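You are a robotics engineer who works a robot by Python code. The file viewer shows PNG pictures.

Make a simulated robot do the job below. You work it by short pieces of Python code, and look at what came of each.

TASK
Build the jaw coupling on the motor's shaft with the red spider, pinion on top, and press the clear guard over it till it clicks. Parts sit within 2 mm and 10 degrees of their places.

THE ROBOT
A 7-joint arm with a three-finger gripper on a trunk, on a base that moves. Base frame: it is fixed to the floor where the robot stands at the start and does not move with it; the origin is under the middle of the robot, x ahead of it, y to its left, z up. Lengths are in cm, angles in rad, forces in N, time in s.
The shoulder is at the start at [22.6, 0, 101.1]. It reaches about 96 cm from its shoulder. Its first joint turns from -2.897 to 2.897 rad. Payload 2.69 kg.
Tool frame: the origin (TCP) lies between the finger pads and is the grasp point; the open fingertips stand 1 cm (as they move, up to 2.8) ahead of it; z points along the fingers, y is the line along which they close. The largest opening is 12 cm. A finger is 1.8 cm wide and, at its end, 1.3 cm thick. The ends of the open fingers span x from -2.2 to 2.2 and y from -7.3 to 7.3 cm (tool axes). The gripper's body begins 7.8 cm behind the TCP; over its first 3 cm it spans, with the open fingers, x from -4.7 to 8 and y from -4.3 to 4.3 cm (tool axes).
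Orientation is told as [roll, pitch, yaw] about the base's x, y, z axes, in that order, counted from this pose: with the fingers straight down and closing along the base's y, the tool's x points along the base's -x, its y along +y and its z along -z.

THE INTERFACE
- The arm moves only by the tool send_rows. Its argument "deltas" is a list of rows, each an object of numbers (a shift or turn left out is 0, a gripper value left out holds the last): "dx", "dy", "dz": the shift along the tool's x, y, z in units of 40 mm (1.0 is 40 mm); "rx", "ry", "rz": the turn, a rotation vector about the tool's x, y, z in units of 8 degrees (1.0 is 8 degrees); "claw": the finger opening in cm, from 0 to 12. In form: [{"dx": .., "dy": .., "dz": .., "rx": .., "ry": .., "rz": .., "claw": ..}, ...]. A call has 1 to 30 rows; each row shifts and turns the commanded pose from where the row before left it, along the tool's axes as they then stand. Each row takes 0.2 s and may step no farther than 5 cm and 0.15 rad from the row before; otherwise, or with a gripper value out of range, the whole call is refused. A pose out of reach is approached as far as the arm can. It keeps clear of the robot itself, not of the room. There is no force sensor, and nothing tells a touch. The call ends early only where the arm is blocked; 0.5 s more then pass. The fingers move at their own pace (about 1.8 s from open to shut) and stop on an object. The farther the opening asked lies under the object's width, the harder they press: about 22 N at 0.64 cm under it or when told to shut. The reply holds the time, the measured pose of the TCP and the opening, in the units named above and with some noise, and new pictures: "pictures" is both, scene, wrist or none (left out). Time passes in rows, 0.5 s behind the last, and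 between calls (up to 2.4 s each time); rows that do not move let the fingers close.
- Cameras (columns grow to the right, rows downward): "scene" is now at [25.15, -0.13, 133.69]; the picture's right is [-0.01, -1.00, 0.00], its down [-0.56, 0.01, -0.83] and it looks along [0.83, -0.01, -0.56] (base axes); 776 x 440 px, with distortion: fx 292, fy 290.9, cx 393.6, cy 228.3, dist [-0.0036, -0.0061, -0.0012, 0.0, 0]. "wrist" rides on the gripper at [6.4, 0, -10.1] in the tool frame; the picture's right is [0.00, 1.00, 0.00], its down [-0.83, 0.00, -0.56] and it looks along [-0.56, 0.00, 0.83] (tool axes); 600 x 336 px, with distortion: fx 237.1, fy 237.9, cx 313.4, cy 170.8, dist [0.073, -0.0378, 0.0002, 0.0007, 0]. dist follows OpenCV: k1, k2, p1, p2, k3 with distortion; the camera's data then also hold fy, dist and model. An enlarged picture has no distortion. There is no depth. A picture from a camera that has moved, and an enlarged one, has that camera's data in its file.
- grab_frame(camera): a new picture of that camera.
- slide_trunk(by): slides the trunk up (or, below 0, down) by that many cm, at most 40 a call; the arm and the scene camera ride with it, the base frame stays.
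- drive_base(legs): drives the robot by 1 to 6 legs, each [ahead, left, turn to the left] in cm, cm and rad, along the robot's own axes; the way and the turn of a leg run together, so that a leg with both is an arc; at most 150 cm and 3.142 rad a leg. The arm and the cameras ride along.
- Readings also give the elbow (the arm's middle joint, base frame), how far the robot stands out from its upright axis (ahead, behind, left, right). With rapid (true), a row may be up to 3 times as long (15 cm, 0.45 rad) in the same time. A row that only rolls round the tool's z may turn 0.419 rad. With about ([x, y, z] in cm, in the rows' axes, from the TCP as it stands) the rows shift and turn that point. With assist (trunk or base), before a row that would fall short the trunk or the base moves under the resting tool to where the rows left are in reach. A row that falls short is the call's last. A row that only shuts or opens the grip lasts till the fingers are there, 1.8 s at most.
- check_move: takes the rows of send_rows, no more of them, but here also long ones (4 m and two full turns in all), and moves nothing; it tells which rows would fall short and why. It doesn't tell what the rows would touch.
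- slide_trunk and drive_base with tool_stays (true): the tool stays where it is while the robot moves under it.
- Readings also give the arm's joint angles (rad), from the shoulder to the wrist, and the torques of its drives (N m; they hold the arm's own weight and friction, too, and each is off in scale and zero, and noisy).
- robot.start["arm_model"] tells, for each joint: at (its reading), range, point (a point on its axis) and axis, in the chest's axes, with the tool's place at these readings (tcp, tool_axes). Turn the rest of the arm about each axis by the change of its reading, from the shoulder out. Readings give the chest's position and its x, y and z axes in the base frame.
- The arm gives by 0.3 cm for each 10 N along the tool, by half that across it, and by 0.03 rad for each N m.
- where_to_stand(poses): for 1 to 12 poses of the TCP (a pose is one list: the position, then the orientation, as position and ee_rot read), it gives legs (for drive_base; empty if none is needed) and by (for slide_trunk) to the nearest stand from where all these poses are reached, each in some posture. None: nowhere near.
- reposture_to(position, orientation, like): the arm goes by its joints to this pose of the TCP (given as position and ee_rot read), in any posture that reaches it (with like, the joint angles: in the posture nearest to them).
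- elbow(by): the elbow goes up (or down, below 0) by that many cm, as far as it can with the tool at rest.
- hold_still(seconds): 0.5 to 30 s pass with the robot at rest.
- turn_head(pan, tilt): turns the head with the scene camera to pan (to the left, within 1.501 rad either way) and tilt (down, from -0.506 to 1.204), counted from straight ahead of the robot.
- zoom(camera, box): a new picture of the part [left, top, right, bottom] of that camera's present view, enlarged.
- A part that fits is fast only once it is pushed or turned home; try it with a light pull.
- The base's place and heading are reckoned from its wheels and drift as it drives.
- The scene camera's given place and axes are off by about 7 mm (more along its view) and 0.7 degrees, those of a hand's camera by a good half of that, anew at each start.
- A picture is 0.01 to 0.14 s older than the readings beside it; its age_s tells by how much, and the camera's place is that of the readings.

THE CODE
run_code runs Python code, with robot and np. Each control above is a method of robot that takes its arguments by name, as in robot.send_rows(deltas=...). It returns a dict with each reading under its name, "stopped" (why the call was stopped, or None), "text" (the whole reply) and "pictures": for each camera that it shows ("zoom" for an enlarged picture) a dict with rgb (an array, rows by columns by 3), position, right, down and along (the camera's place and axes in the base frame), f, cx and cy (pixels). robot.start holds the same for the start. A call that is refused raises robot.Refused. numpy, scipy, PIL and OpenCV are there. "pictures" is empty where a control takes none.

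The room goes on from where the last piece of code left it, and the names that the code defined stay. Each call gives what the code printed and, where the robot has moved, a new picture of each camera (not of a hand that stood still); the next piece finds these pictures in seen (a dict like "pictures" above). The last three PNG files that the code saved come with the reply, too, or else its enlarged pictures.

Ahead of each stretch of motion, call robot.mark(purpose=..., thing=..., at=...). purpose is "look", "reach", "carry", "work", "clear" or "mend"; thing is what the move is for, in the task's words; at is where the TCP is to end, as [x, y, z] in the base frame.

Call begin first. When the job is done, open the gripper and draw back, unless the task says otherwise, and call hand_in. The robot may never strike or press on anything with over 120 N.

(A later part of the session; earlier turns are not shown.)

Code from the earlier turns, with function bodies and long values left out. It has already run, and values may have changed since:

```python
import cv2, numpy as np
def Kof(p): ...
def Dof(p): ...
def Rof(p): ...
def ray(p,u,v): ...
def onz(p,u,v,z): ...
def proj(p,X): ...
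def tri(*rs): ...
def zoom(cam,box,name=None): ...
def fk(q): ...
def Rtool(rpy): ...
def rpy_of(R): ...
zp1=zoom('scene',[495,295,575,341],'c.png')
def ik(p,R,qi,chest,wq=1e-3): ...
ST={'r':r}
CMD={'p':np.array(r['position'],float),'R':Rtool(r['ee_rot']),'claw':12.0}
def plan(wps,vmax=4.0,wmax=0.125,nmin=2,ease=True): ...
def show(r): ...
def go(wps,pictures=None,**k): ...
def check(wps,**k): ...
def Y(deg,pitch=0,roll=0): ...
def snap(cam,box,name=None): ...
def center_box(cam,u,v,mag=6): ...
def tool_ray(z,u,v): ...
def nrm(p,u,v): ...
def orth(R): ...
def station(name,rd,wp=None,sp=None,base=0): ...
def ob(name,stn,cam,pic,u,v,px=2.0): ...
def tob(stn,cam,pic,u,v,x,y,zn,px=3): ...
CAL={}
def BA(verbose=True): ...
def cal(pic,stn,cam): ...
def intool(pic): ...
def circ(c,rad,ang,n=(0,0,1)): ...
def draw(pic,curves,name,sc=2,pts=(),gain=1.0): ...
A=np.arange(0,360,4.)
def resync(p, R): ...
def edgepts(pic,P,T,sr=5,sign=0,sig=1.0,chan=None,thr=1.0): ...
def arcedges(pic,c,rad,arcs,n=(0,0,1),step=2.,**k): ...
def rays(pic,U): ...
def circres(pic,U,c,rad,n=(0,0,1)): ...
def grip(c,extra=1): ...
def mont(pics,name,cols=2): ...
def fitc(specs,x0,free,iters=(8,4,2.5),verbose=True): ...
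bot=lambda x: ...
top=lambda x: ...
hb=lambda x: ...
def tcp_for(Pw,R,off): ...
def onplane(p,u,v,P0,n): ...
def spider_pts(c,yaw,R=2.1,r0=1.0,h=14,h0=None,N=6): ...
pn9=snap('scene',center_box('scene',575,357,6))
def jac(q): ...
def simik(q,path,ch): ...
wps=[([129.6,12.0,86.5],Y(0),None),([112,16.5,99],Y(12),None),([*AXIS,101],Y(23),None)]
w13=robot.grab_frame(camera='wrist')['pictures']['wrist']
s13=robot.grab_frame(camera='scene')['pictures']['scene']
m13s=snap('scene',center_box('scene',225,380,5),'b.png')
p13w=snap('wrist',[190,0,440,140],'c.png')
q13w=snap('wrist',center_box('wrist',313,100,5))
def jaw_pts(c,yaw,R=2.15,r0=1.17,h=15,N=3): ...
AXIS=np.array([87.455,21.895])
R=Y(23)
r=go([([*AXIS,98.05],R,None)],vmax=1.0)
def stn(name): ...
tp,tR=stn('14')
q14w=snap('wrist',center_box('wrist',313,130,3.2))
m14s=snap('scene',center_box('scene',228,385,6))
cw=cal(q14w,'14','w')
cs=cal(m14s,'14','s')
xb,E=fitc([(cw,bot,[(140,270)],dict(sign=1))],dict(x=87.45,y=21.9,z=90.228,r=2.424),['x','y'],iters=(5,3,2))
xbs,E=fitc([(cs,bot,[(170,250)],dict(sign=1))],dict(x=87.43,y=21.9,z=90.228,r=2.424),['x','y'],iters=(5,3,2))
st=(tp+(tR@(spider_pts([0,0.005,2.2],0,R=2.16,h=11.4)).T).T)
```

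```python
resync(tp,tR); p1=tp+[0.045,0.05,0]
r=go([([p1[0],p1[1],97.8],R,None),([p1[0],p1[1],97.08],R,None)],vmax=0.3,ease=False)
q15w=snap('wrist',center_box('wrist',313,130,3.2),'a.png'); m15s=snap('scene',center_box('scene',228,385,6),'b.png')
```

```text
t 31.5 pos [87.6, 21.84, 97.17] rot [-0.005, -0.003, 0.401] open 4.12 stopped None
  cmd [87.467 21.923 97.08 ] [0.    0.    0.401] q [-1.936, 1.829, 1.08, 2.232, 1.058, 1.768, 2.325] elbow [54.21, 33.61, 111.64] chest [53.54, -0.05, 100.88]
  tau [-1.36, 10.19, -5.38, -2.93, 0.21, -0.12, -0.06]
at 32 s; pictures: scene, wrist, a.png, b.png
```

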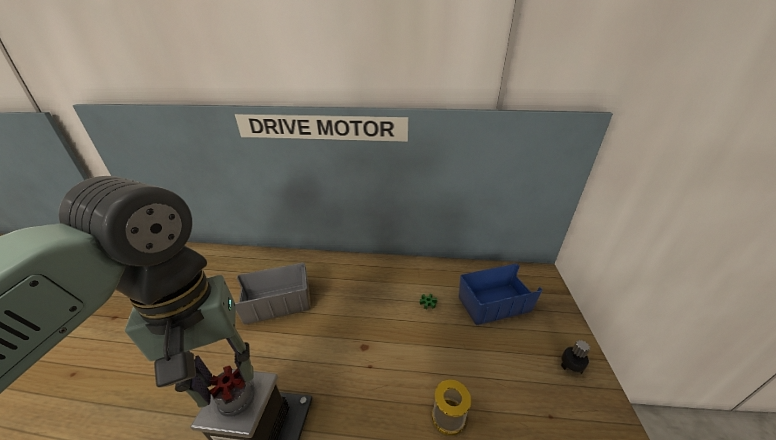

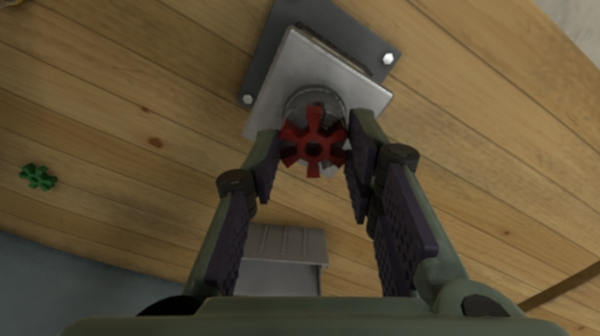

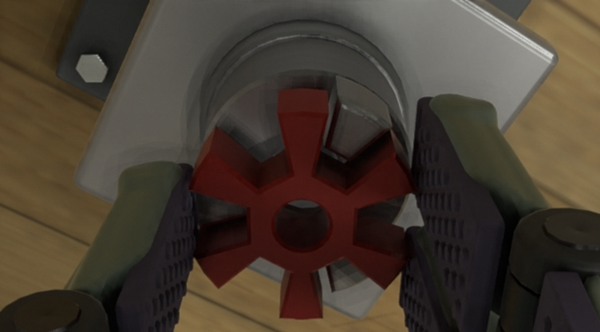

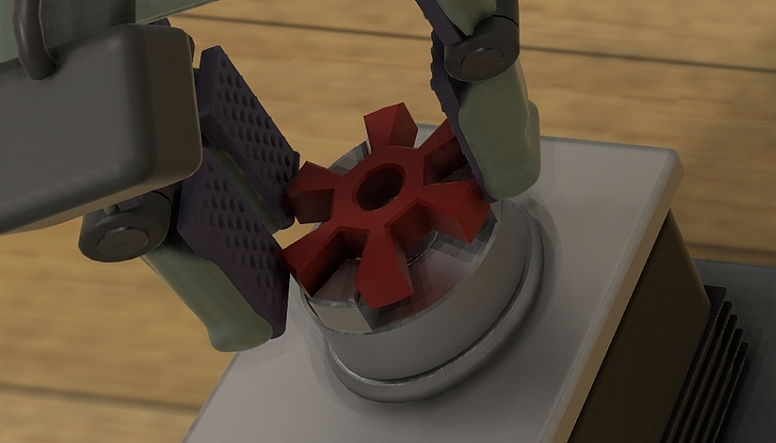

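```python
r=robot.send_rows(deltas=[dict(claw=5.2),dict(dz=-0.1/4)]); CMD['p']=CMD['p']+[0,0,.1]; CMD['claw']=5.2; ST['r']=r; show(r)
q16w=snap('wrist',center_box('wrist',313,130,3.2),'a.png'); m16s=snap('scene',center_box('scene',228,385,6),'b.png')
```

```text
t 32.6 pos [87.61, 21.83, 97.15] rot [0.005, 0.0, 0.402] open 5.23 stopped None
  cmd [87.467 21.923 97.18 ] [0.    0.    0.401] q [-1.93, 1.836, 1.084, 2.232, 1.058, 1.772, 2.321] elbow [54.32, 32.86, 111.97] chest [53.55, -0.04, 100.87]
  tau [-0.59, 11.35, -6.87, -4.44, -0.09, -0.01, 0.0]
at 33 s; pictures: scene, wrist, a.png, b.png
```

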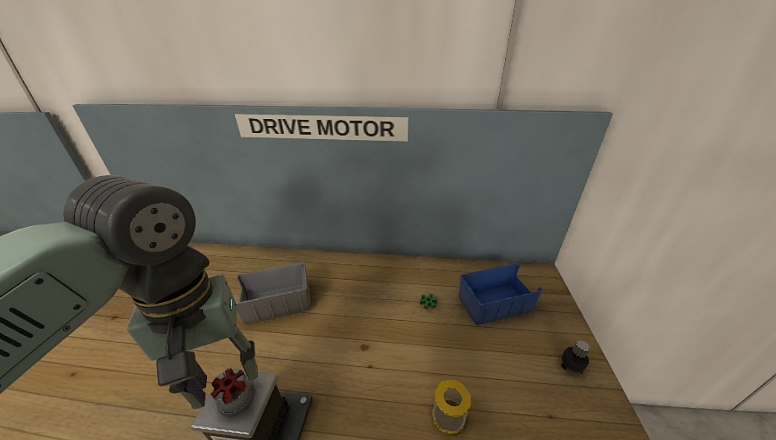

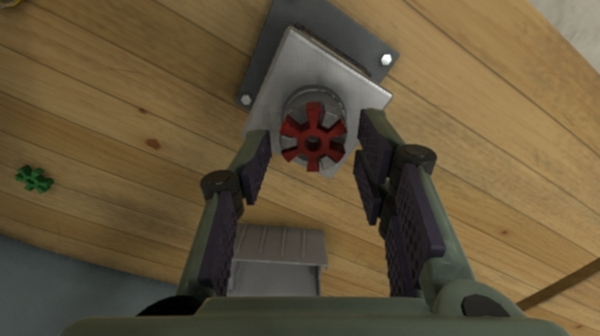

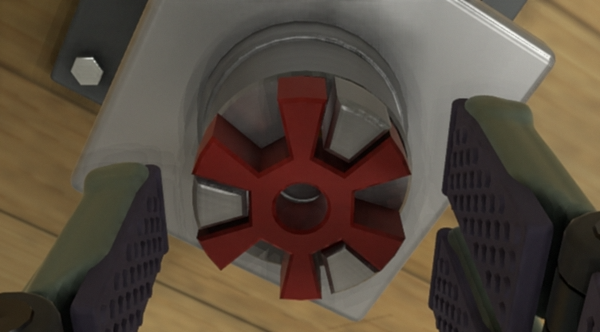

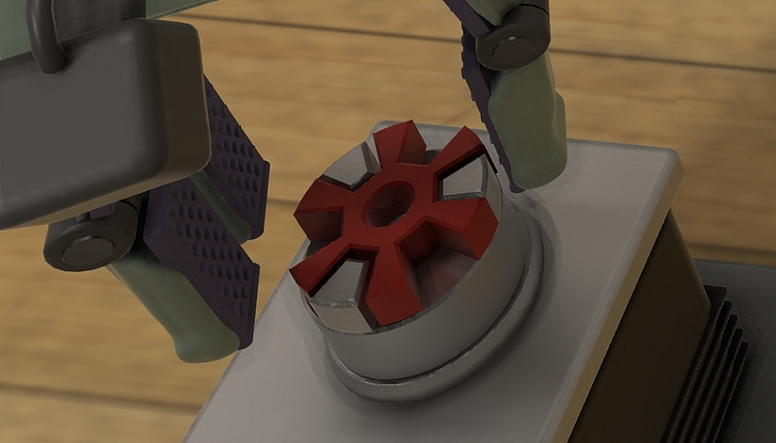

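```python
tp,tR=stn('16'); cw=cal(q16w,'16','w');cs=cal(m16s,'16','s')
xb,E=fitc([(cw,bot,[(140,270)],dict(sign=1))],dict(x=87.45,y=21.9,z=90.228,r=2.424),['x','y'],iters=(5,3,2))
c=[xb['x'],xb['y']]
draw(cw,[circ([*c,90.228],2.424,A),spider_pts([*c,94.38],23,R=2.16,h=11.4),spider_pts([*c,93.13],23,R=2.16,h=11.4)],'a.png',gain=1.5)
P=CAL['P'];pt=P['pintop']
cp=cal(pn9,'9','s');cp1=cal(zp1,'1','s')
cur=[circ(pt,1.15,A),circ([pt[0],pt[1],81.1],2.15,A),circ([pt[0],pt[1],78.95],2.2,A),circ([pt[0],pt[1],77.8],2.15,A),circ([pt[0],pt[1],82.3],1.15,A)]
draw(cp,cur,'b.png',gain=1.8);draw(cp1,cur,'c.png',gain=1.8)
```

```text
{'x': 87.523, 'y': 21.897, 'z': 90.228, 'r': 2.424} rms 0.0044 [64]
at 33 s; pictures: a.png, b.png, c.png
```

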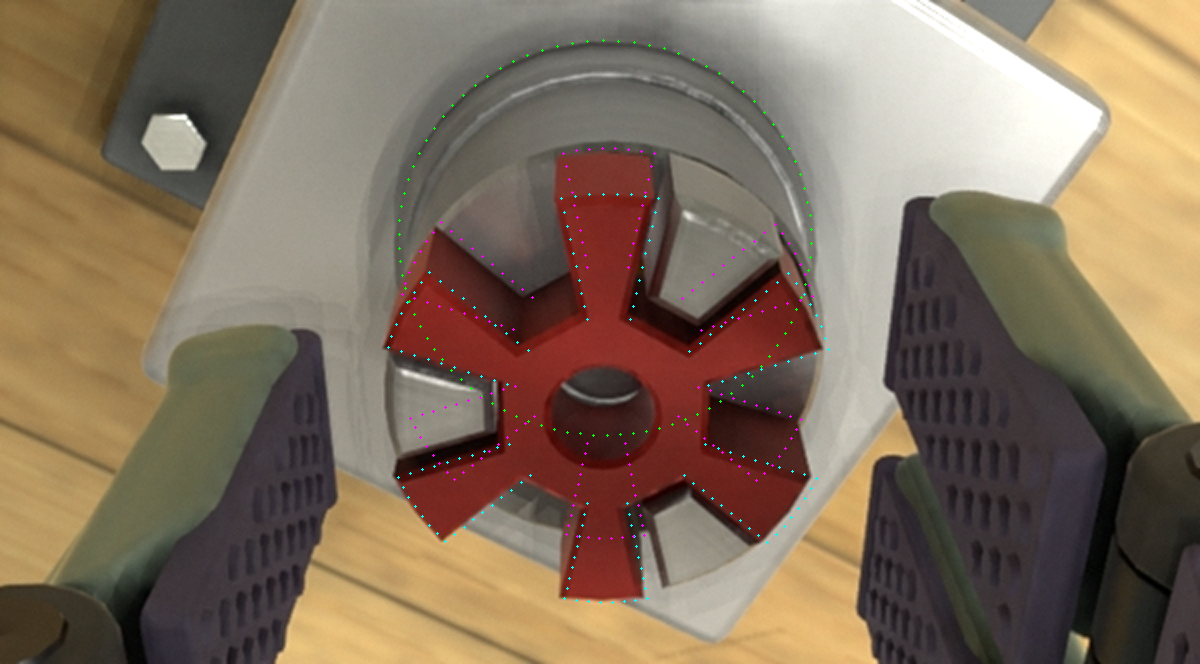

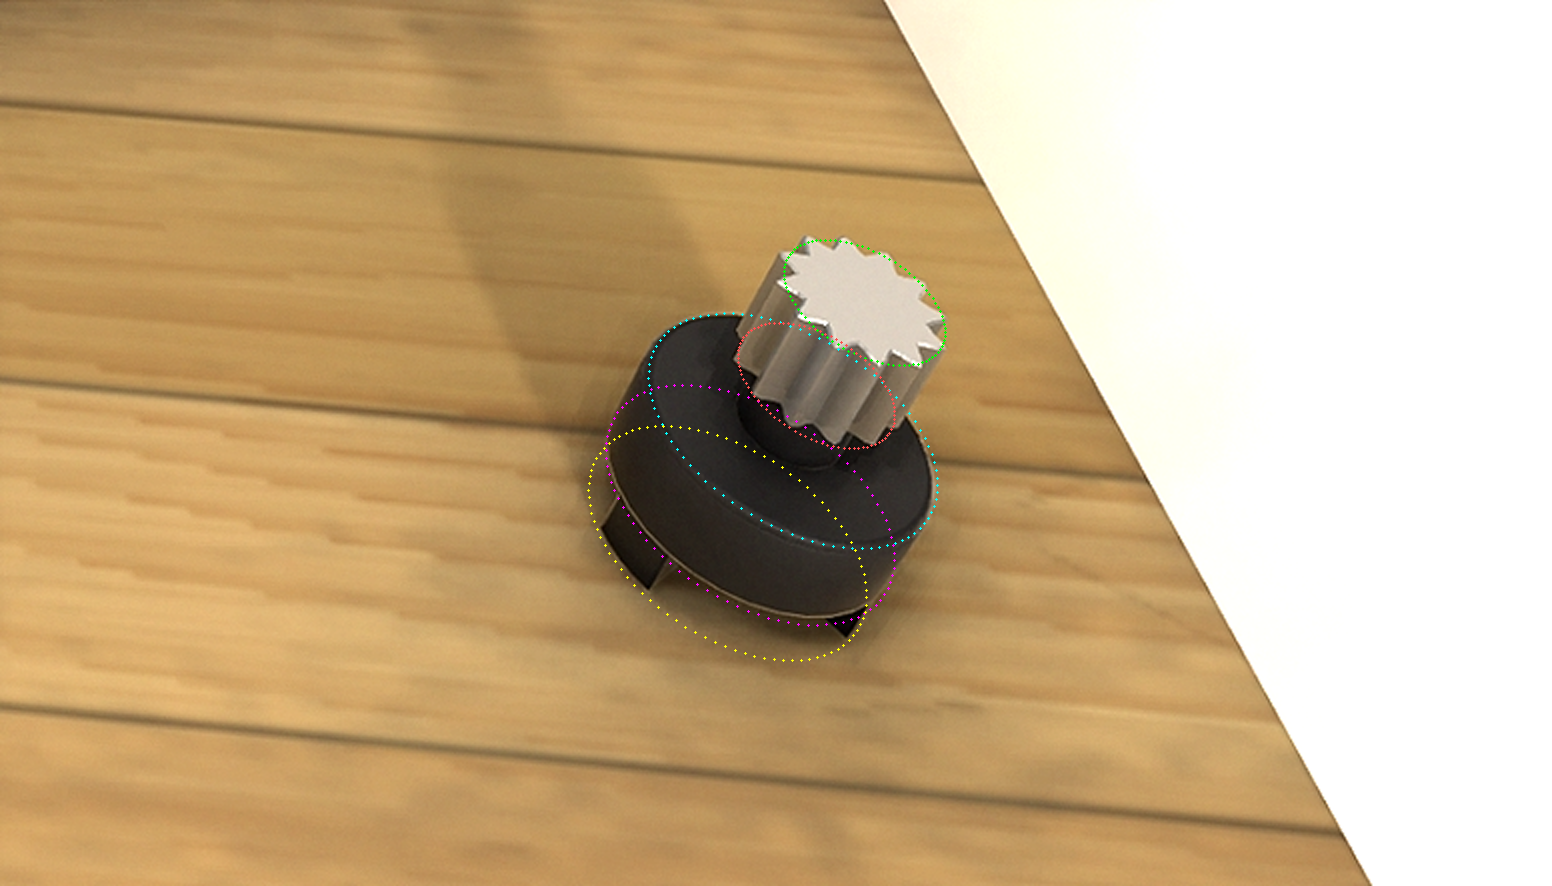

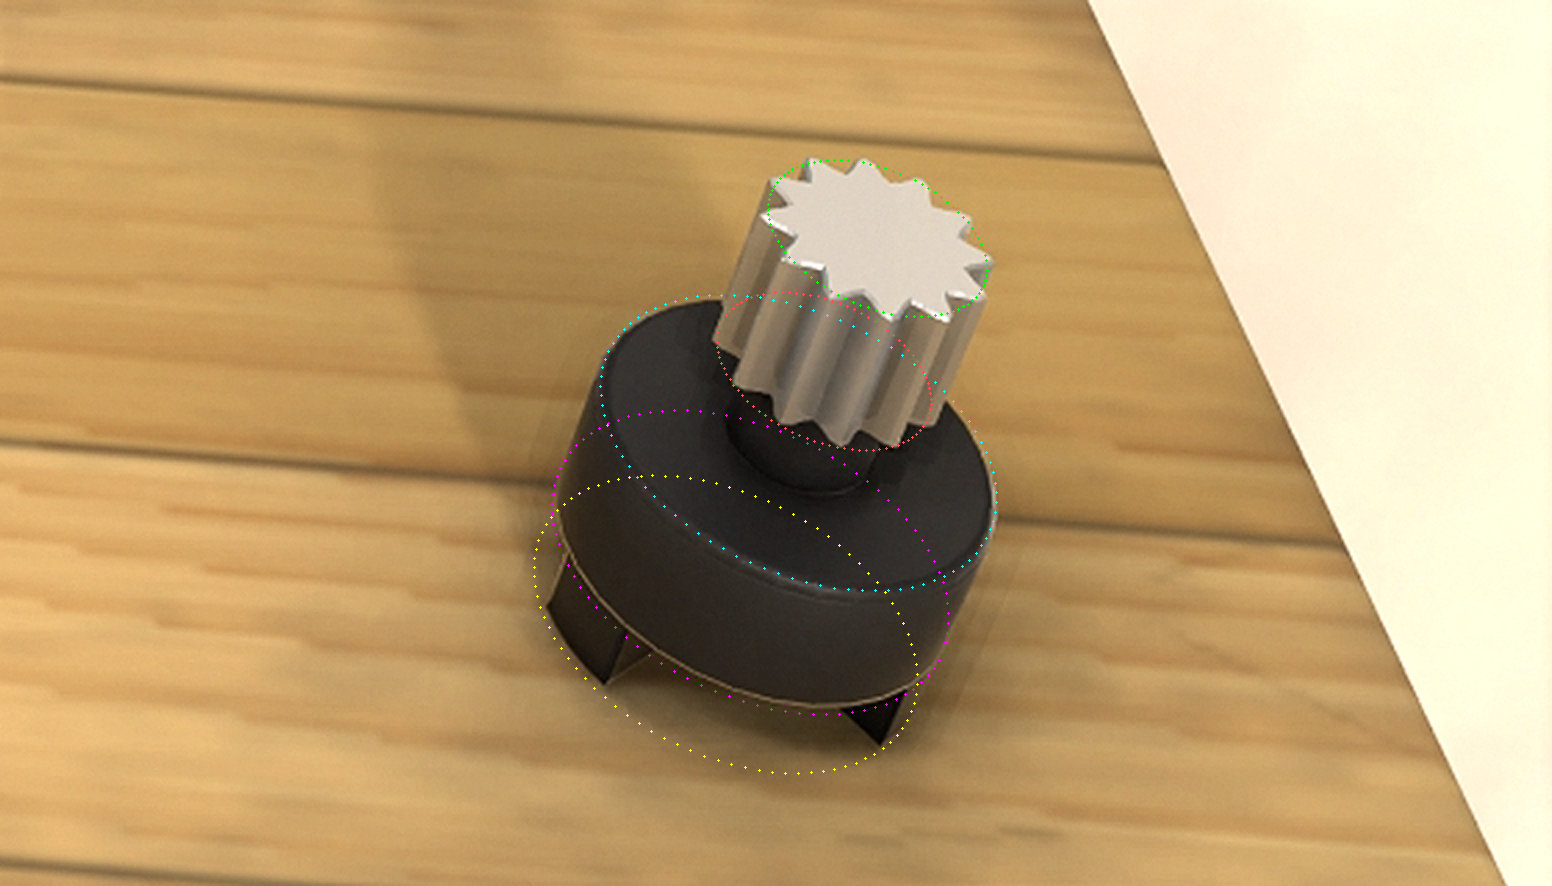

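```python
def angs(pic,uvs,z,c,sc=2):
    X=np.array([onz(pic,*(np.array(u)/sc-(0.25 if sc==2 else 0)),z) for u in uvs]); d=X[:,:2]-np.array(c)[:2]
    return np.degrees(np.arctan2(d[:,1],d[:,0])),np.linalg.norm(d,axis=1),X
pc=[99.12,-36.78]
print(angs(cp1,[(547,607),(605,685),(881,746)],77.92,pc)[:2])
print(angs(cp,[(601,527),(648,590),(847,638)],77.92,pc)[:2])
teeth=[(811,158),(864,159),(922,180),(970,215),(994,262),(985,298),(948,321),(891,320),(831,297),(783,260),(762,215),(773,179)]
a,rr,X=angs(cp1,teeth,84.5,pc); print(X.mean(0)); a,rr,X=angs(cp1,teeth,84.5,X.mean(0)); print(a%30,rr)
```

```text
(array([  85.334,  117.305, -149.585]), array([2.107, 2.066, 2.133]))
(array([  83.852,  116.323, -149.201]), array([2.114, 2.074, 2.1  ]))
[ 99.201 -36.842  84.5  ]
[12.025 13.287 13.799 14.937 12.548 13.41  12.801 13.052 13.372 14.111 13.154 12.943] [1.224 1.225 1.226 1.248 1.227 1.216 1.234 1.234 1.229 1.249 1.229 1.213]
at 33 s; pictures: none, as the robot has not moved
```

```python
resync(tp,tR)
wps=[([tp[0],tp[1]-0.3,101.5],Y(23),None),([92,-5,100],Y(18),6.2),([99.18,-36.82,89],Y(13.3),None)]
check(wps)
for o in simik(ST['r']['joint angles'],[(w_[0],w_[1]) for w_ in wps],np.array(ST['r']['chest position'])): print(o)
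robot.mark(purpose='reach',thing='coupling hub with the pinion',at=[99.18,-36.82,82.1])
r=go(wps)
tp,tR=stn('17')
q17w=snap('wrist',center_box('wrist',313,125,4)); m17s=snap('scene',center_box('scene',577,345,6))
cw=cal(q17w,'17','w');cs=cal(m17s,'17','s'); print(tp,rpy_of(tR))
pc=[99.18,-36.82]
cur=[circ([*pc,84.52],1.22,np.arange(13.3,373,30)),circ([*pc,81.1],2.12,A),circ([*pc,79.02],2.2,A),jaw_pts([*pc,77.92],103.3)]
draw(cw,cur,'a.png',gain=1.8);draw(cs,cur,'b.png',gain=1.6)
```

```text
20 every row is in reach
(array([-1.918,  1.889,  1.001,  2.155,  0.974,  1.828,  2.33 ]), array([ 54.905,  32.56 , 113.952]))
(array([-1.368,  2.281,  1.049,  2.273,  0.725,  1.438,  1.785]), array([ 71.821,  24.946, 125.687]))
(array([-0.011,  2.274,  1.928,  1.712,  0.87 ,  1.207,  1.474]), array([ 91.851,  -3.043, 123.201]))
t 37.0 pos [99.07, -36.78, 89.31] rot [-0.004, 0.001, 0.23] open 6.24 stopped None
  cmd [ 99.18 -36.82  89.  ] [0.    0.    0.232] q [-0.086, 1.854, 1.513, 1.719, 1.283, 1.581, 1.267] elbow [98.27, -1.11, 111.18] chest [53.55, -0.04, 100.91]
  tau [-1.32, 16.11, -8.81, -2.32, 0.01, -0.13, -0.08]
[ 98.972 -36.778  89.212] [-0.003 -0.001  0.23 ]
at 37 s; pictures: scene, wrist, a.png, b.png
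```

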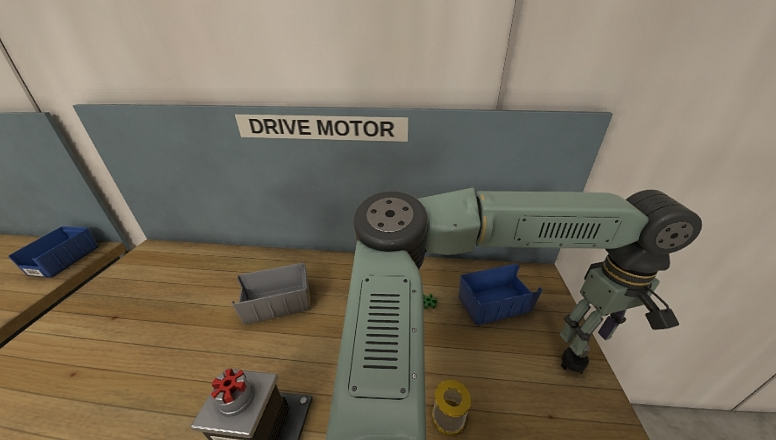

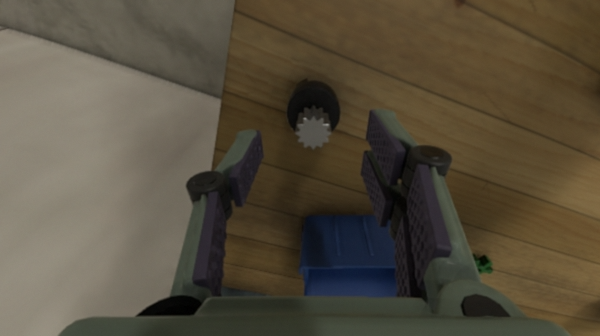

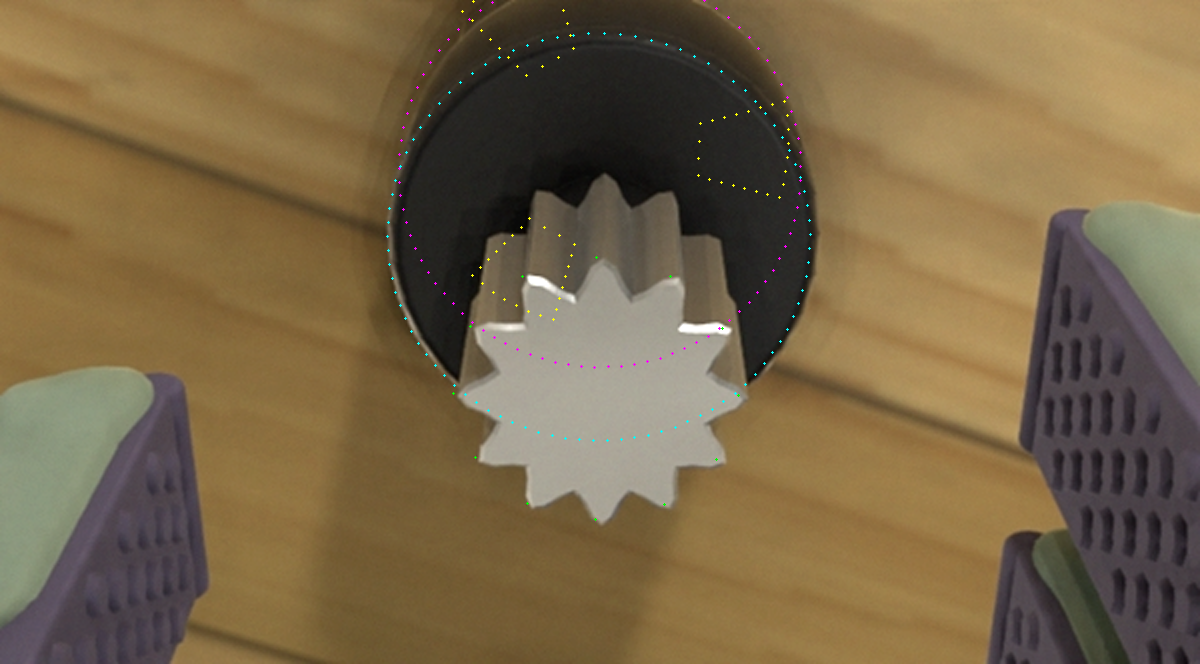

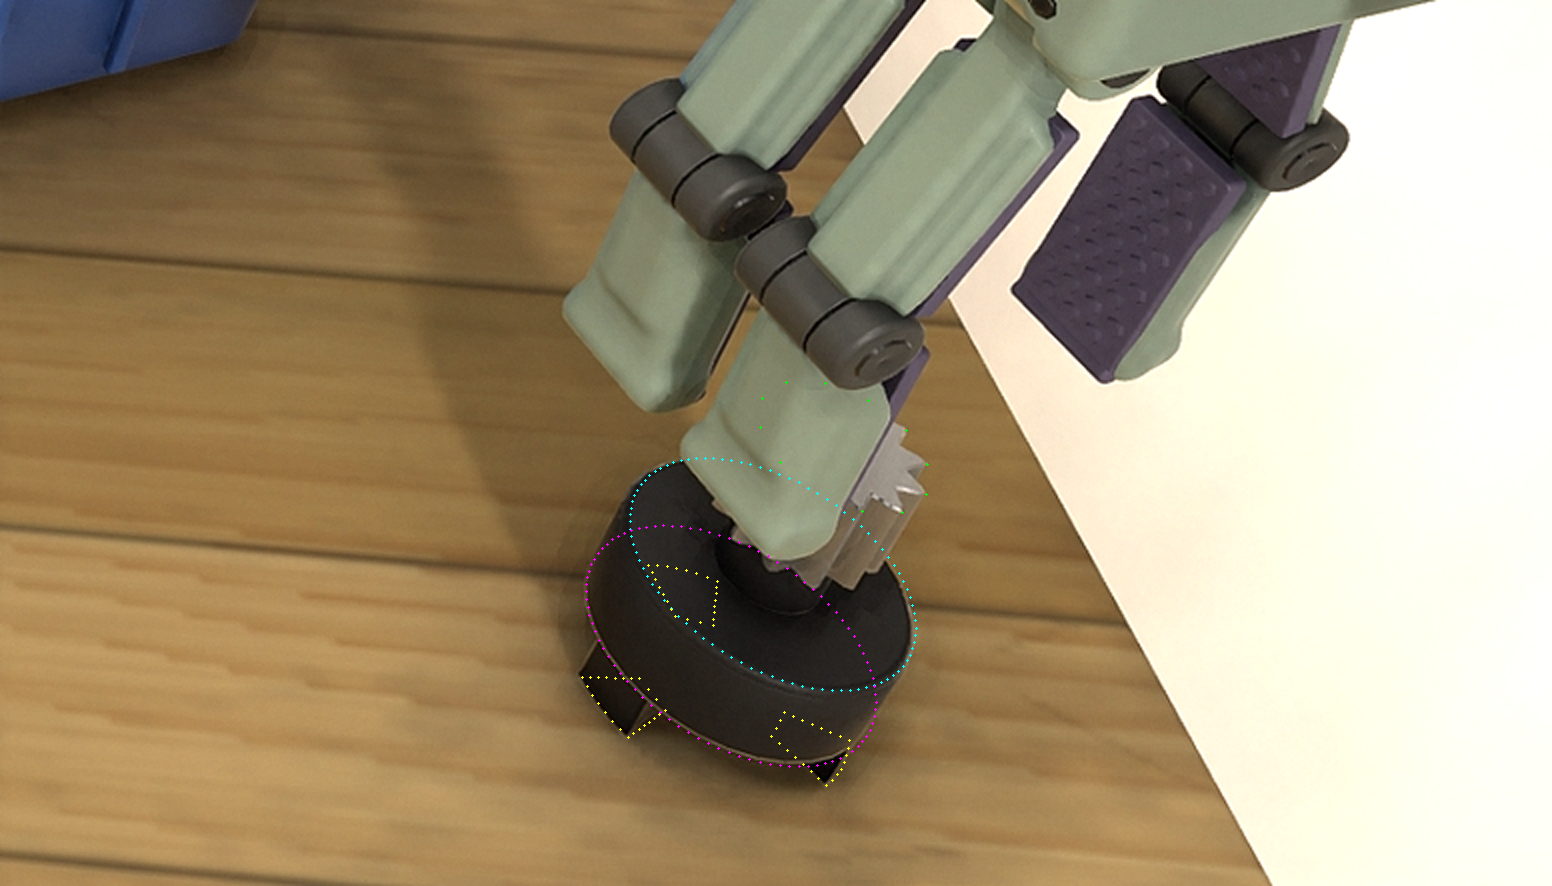

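```python
pcw=onz(cw,602/2-.25,394/2-.25,84.52); print(pcw)
resync(tp,tR); R=Y(13.3)
r=go([([pcw[0],pcw[1],85.5],R,None),([pcw[0],pcw[1],82.05],R,None)],vmax=2.0)
tp,tR=stn('18')
q18w=snap('wrist',center_box('wrist',313,165,2.4)); it=intool(q18w); ct=tR.T@(pcw-tp); print(ct)
draw(it,[circ(ct,1.22,np.arange(0,360,30)),circ(ct+[0,0,3.42],2.12,A),circ(ct+[0,0,5.5],2.2,A),jaw_pts(ct+[0,0,6.6],90)],'a.png',gain=1.8)
```

```text
[ 99.17  -36.767  84.52 ]
t 38.6 pos [99.19, -36.87, 82.0] rot [-0.008, 0.001, 0.231] open 6.24 stopped None
  cmd [ 99.17  -36.767  82.05 ] [0.    0.    0.232] q [-0.084, 1.768, 1.614, 1.759, 1.388, 1.485, 1.246] elbow [98.82, -0.8, 107.84] chest [53.55, -0.04, 100.91]
  tau [-0.86, 15.88, -8.68, -1.27, -0.02, -0.15, -0.08]
[ 0.006  0.071 -2.427]
at 39 s; pictures: scene, wrist, a.png
```

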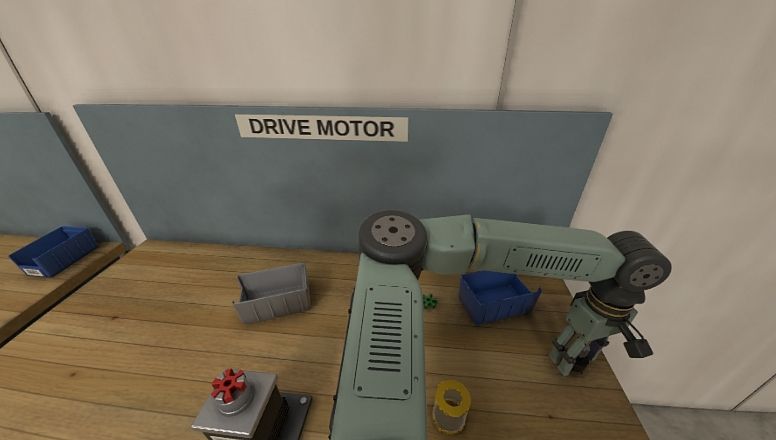

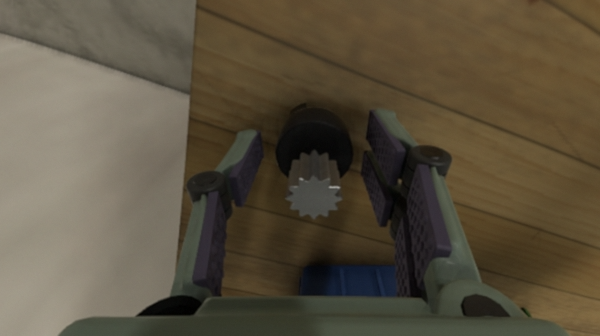

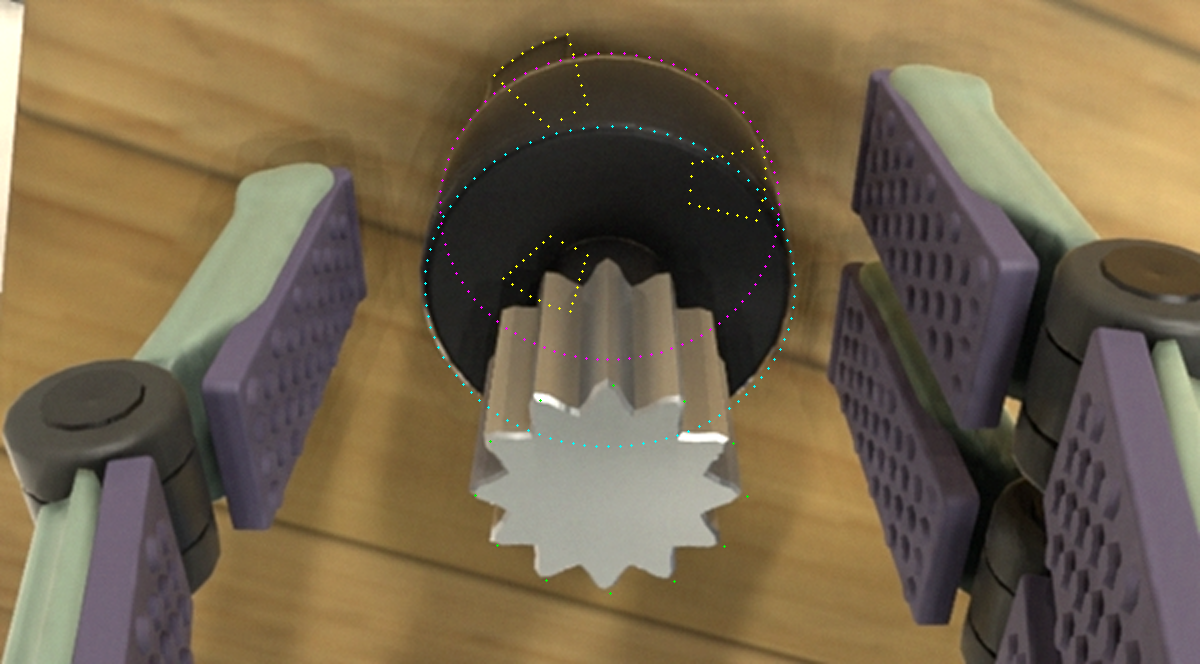

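```python
r=grip(3.3,0)
q19w=snap('wrist',center_box('wrist',313,165,2.4)); it=intool(q19w)
ct=np.array([0.03,0.035,-2.43])
draw(it,[circ(ct,1.22,np.arange(0,360,30)),circ(ct+[0,0,3.42],2.12,A),circ(ct+[0,0,5.5],2.2,A),jaw_pts(ct+[0,0,6.6],90)],'a.png',gain=1.8)
j19w=snap('wrist',center_box('wrist',313,125,6)); draw(intool(j19w),[circ(ct+[0,0,5.5],2.2,A),jaw_pts(ct+[0,0,6.6],90)],'b.png',gain=2.2)
```

```text
t 39.5 pos [99.19, -36.86, 82.0] rot [-0.008, 0.001, 0.231] open 4.31 stopped None
  cmd [ 99.17  -36.767  82.05 ] [0.    0.    0.232] q [-0.084, 1.768, 1.614, 1.759, 1.388, 1.485, 1.246] elbow [98.82, -0.8, 107.84] chest [53.55, -0.04, 100.91]
  tau [-0.54, 16.59, -8.84, -1.99, -0.06, -0.14, -0.04]
at 40 s; pictures: scene, wrist, a.png, b.png
```

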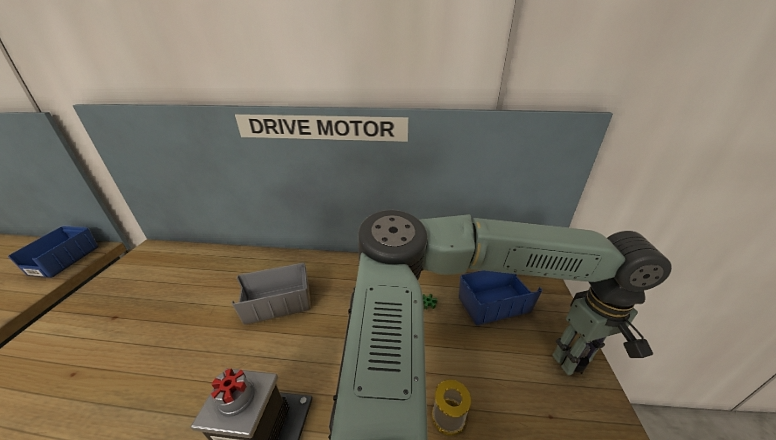

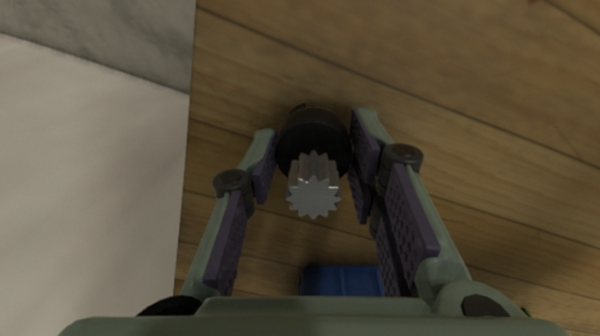

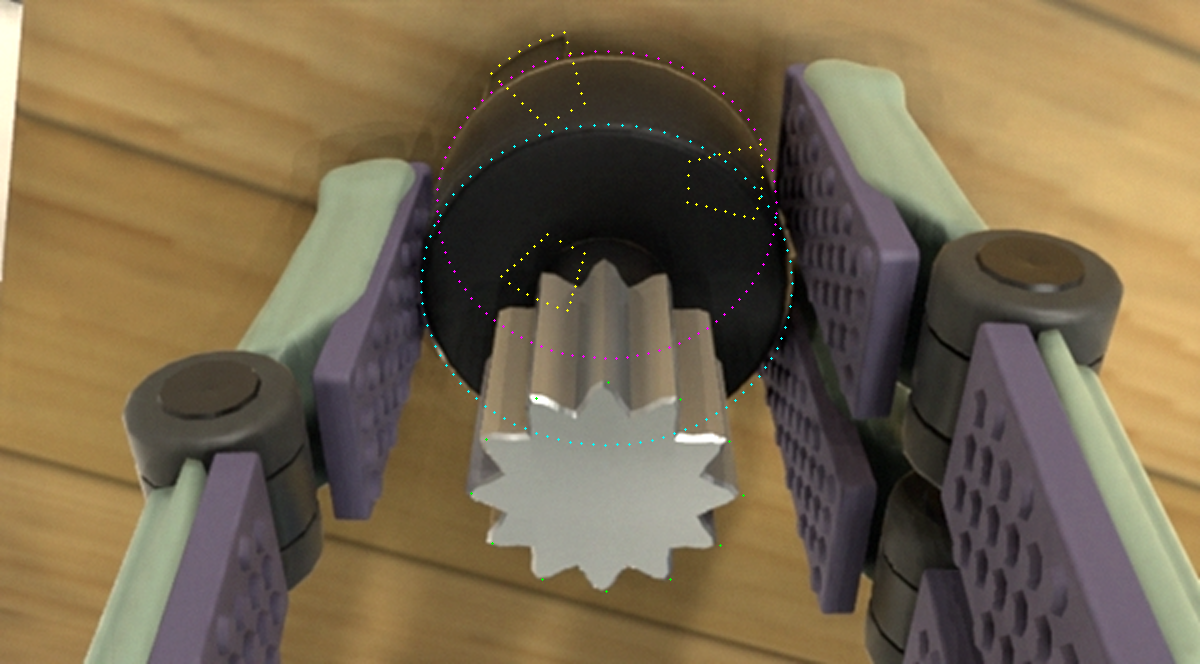

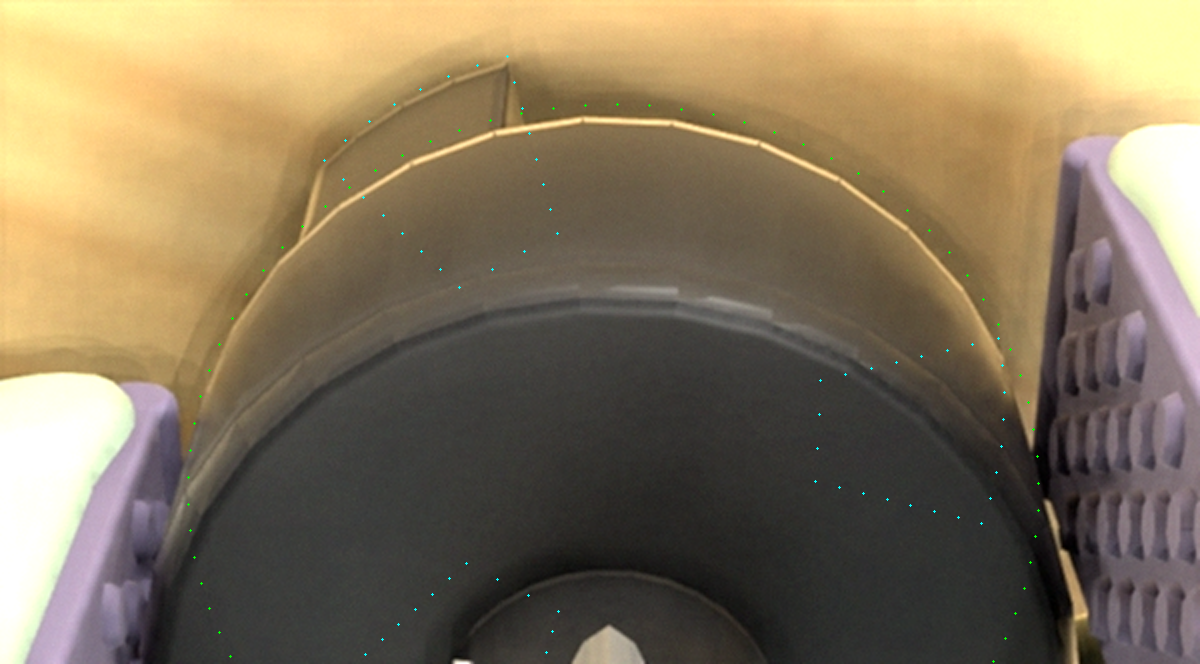

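```python
AXIS=np.array([87.47,21.90])
wps=[([98.8,-35.5,88],Y(14),None),([92.5,-6,101],Y(19),None),([*AXIS,102],Y(23),None)]
check(wps)
robot.mark(purpose='carry',thing='coupling hub with the pinion',at=[*AXIS,97.5])
r=go(wps)
tp,tR=stn('20')
q20w=snap('wrist',center_box('wrist',313,112,4.5)); m20s=snap('scene',center_box('scene',226,380,5.5))
cw=cal(q20w,'20','w');cs=cal(m20s,'20','s'); print(tp,rpy_of(tR))
xb,E=fitc([(cw,bot,[(140,270)],dict(sign=1))],dict(x=87.47,y=21.9,z=90.228,r=2.424),['x','y'],iters=(6,3,2))
xbs,E=fitc([(cs,bot,[(170,300)],dict(sign=1))],dict(x=87.45,y=21.92,z=90.228,r=2.424),['x','y'],iters=(3,2,2))
def T(Pt): return tp+(tR@np.array(Pt).T).T
hc=np.array([0.0,0.02,0])
def ov(pic,c,nm):
    draw(pic,[circ([*c,90.228],2.424,A),spider_pts([*c,94.38],23,R=2.16,h=11.4),T(jaw_pts(hc+[0,0,4.17],90)),T(circ(hc+[0,0,3.02],2.18,A))],nm,gain=1.4)
ov(cw,[xb['x'],xb['y']],'a.png');ov(cs,[xbs['x'],xbs['y']],'b.png')
```

```text
19 every row is in reach
t 43.9 pos [87.53, 21.88, 101.72] rot [-0.003, 0.0, 0.404] open 4.31 stopped None
  cmd [ 87.47  21.9  102.  ] [0.    0.    0.401] q [-1.923, 1.895, 0.998, 2.142, 0.969, 1.833, 2.342] elbow [54.81, 32.46, 113.92] chest [53.68, -0.02, 100.79]
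  tau [-0.09, 11.76, -7.48, -5.38, -0.07, 0.0, -0.08]
[ 87.511  21.913 101.891] [-0.001 -0.     0.404]
{'x': 87.526, 'y': 21.916, 'z': 90.228, 'r': 2.424} rms 0.0031 [33]
{'x': 87.438, 'y': 21.899, 'z': 90.228, 'r': 2.424} rms 0.0103 [44]
at 44 s; pictures: scene, wrist, a.png, b.png
```

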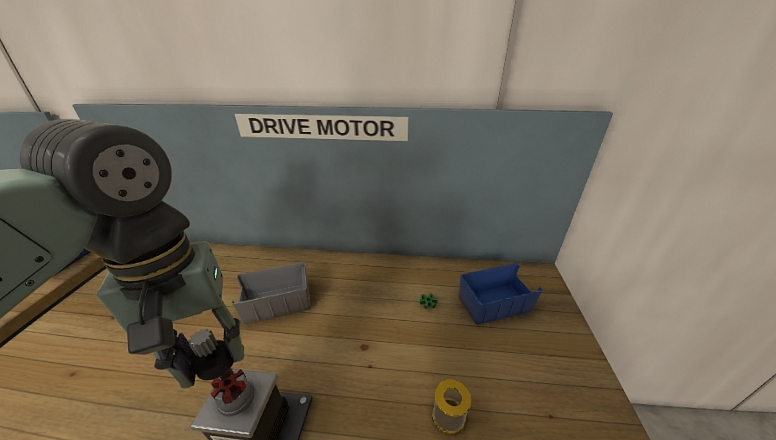

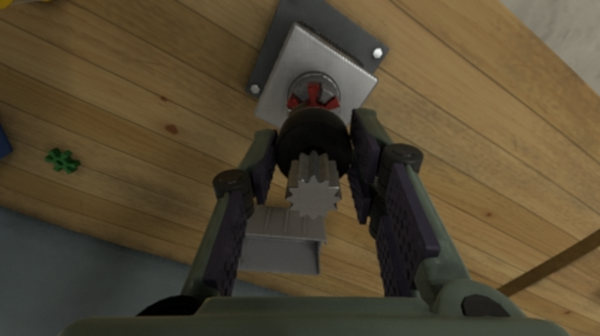

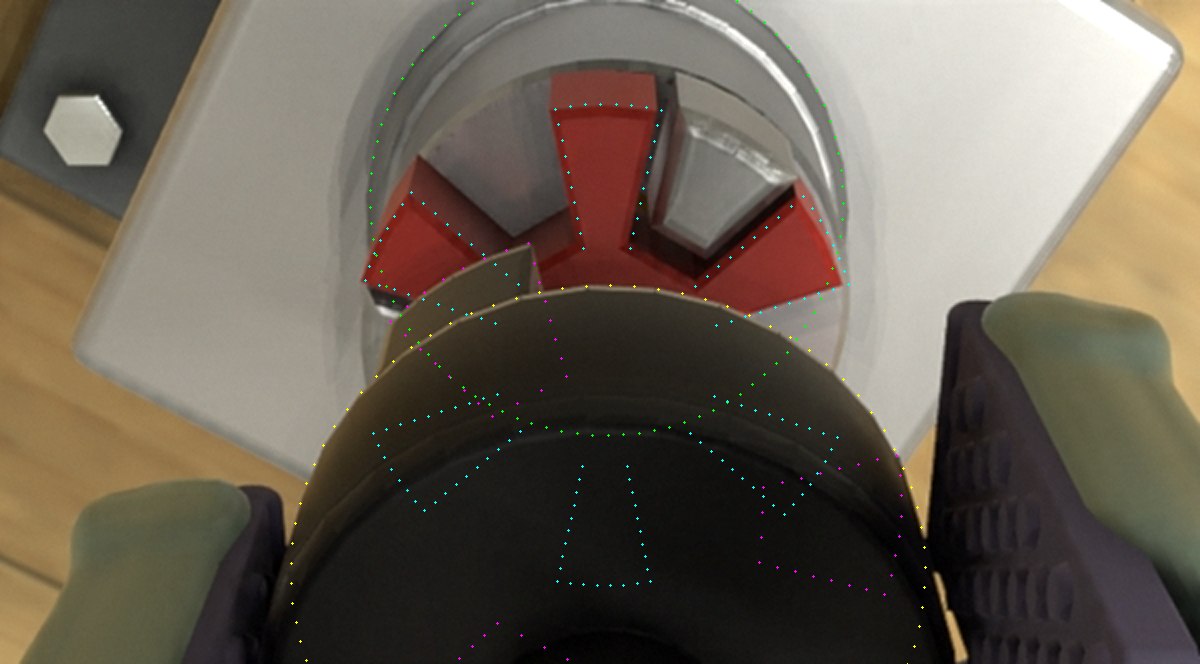

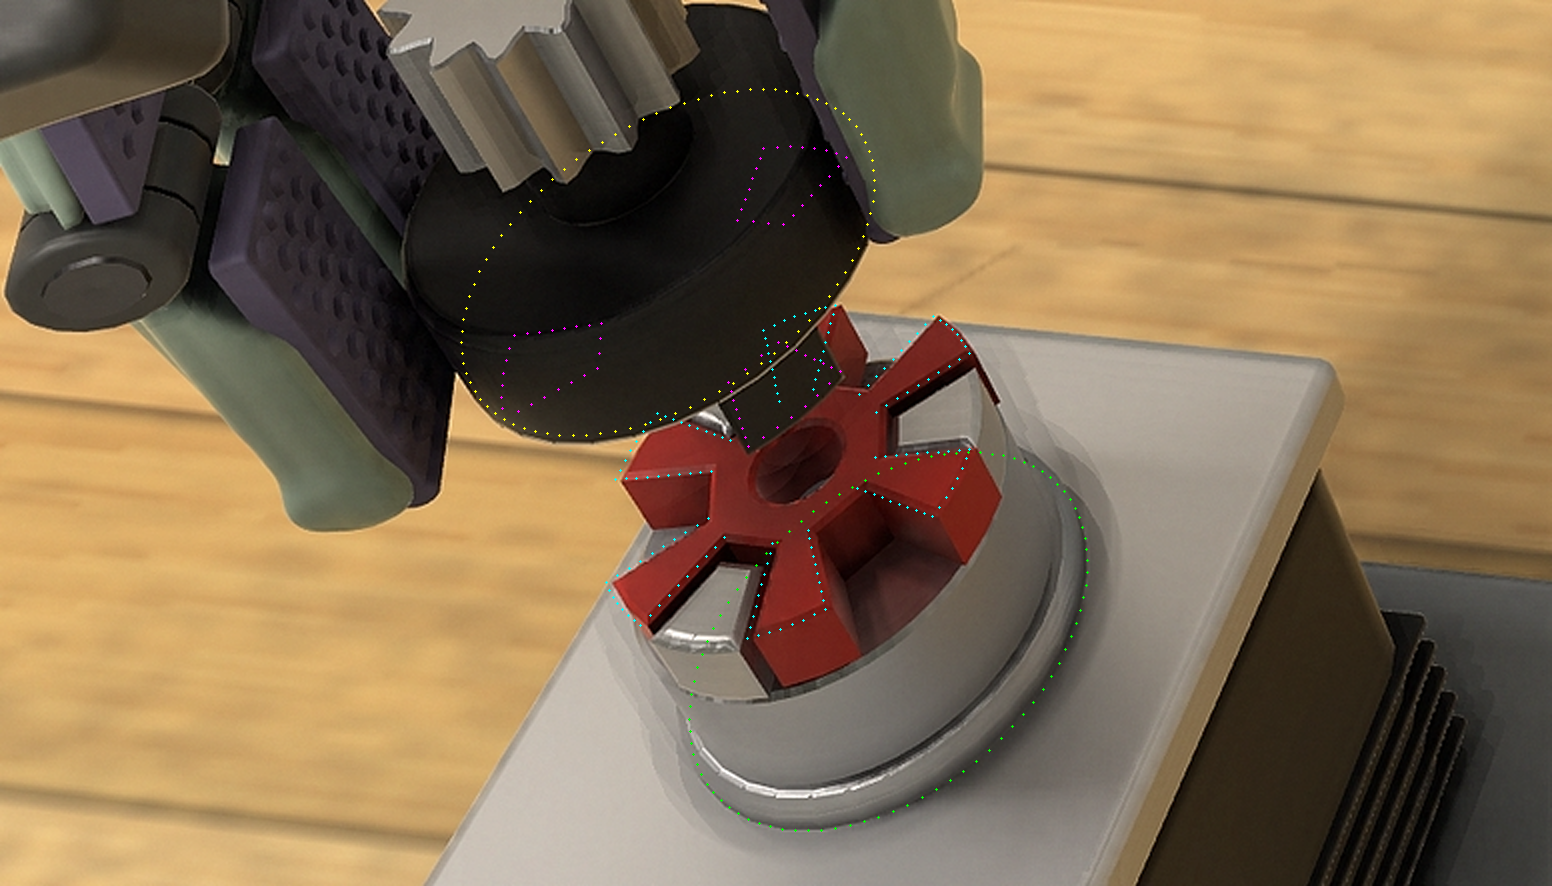

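```python
resync(tp,tR); p1=tp+[0.025,-0.045,0]; R=Y(23)
r=go([([p1[0],p1[1],98.95],R,None)],vmax=1.0)
tp,tR=stn('21')
q21w=snap('wrist',center_box('wrist',313,112,4.5)); m21s=snap('scene',center_box('scene',226,385,5.5))
cw=cal(q21w,'21','w');cs=cal(m21s,'21','s'); print(tp,rpy_of(tR),T([hc+[0,0,4.17]]))
xb,E=fitc([(cw,bot,[(140,270)],dict(sign=1))],dict(x=87.47,y=21.9,z=90.228,r=2.424),['x','y'],iters=(6,3,2))
xbs,E=fitc([(cs,bot,[(170,300)],dict(sign=1))],dict(x=87.45,y=21.92,z=90.228,r=2.424),['x','y'],iters=(3,2,2))
ov(cw,[xb['x'],xb['y']],'a.png');ov(cs,[xbs['x'],xbs['y']],'b.png')
```

```text
t 45.4 pos [87.63, 21.92, 99.04] rot [-0.003, 0.0, 0.404] open 4.31 stopped None
  cmd [87.536 21.868 98.95 ] [0.    0.    0.401] q [-1.929, 1.859, 1.052, 2.201, 1.021, 1.789, 2.328] elbow [54.59, 32.93, 112.91] chest [53.64, 0.03, 101.01]
  tau [-0.8, 11.41, -7.58, -5.09, -0.1, 0.0, -0.04]
[87.652 21.868 99.024] [-0.002 -0.001  0.404] [[87.652 21.883 94.854]]
{'x': 87.582, 'y': 21.949, 'z': 90.228, 'r': 2.424} rms 0.0032 [65]
{'x': 87.432, 'y': 21.891, 'z': 90.228, 'r': 2.424} rms 0.0161 [43]
at 45 s; pictures: scene, wrist, a.png, b.png
```

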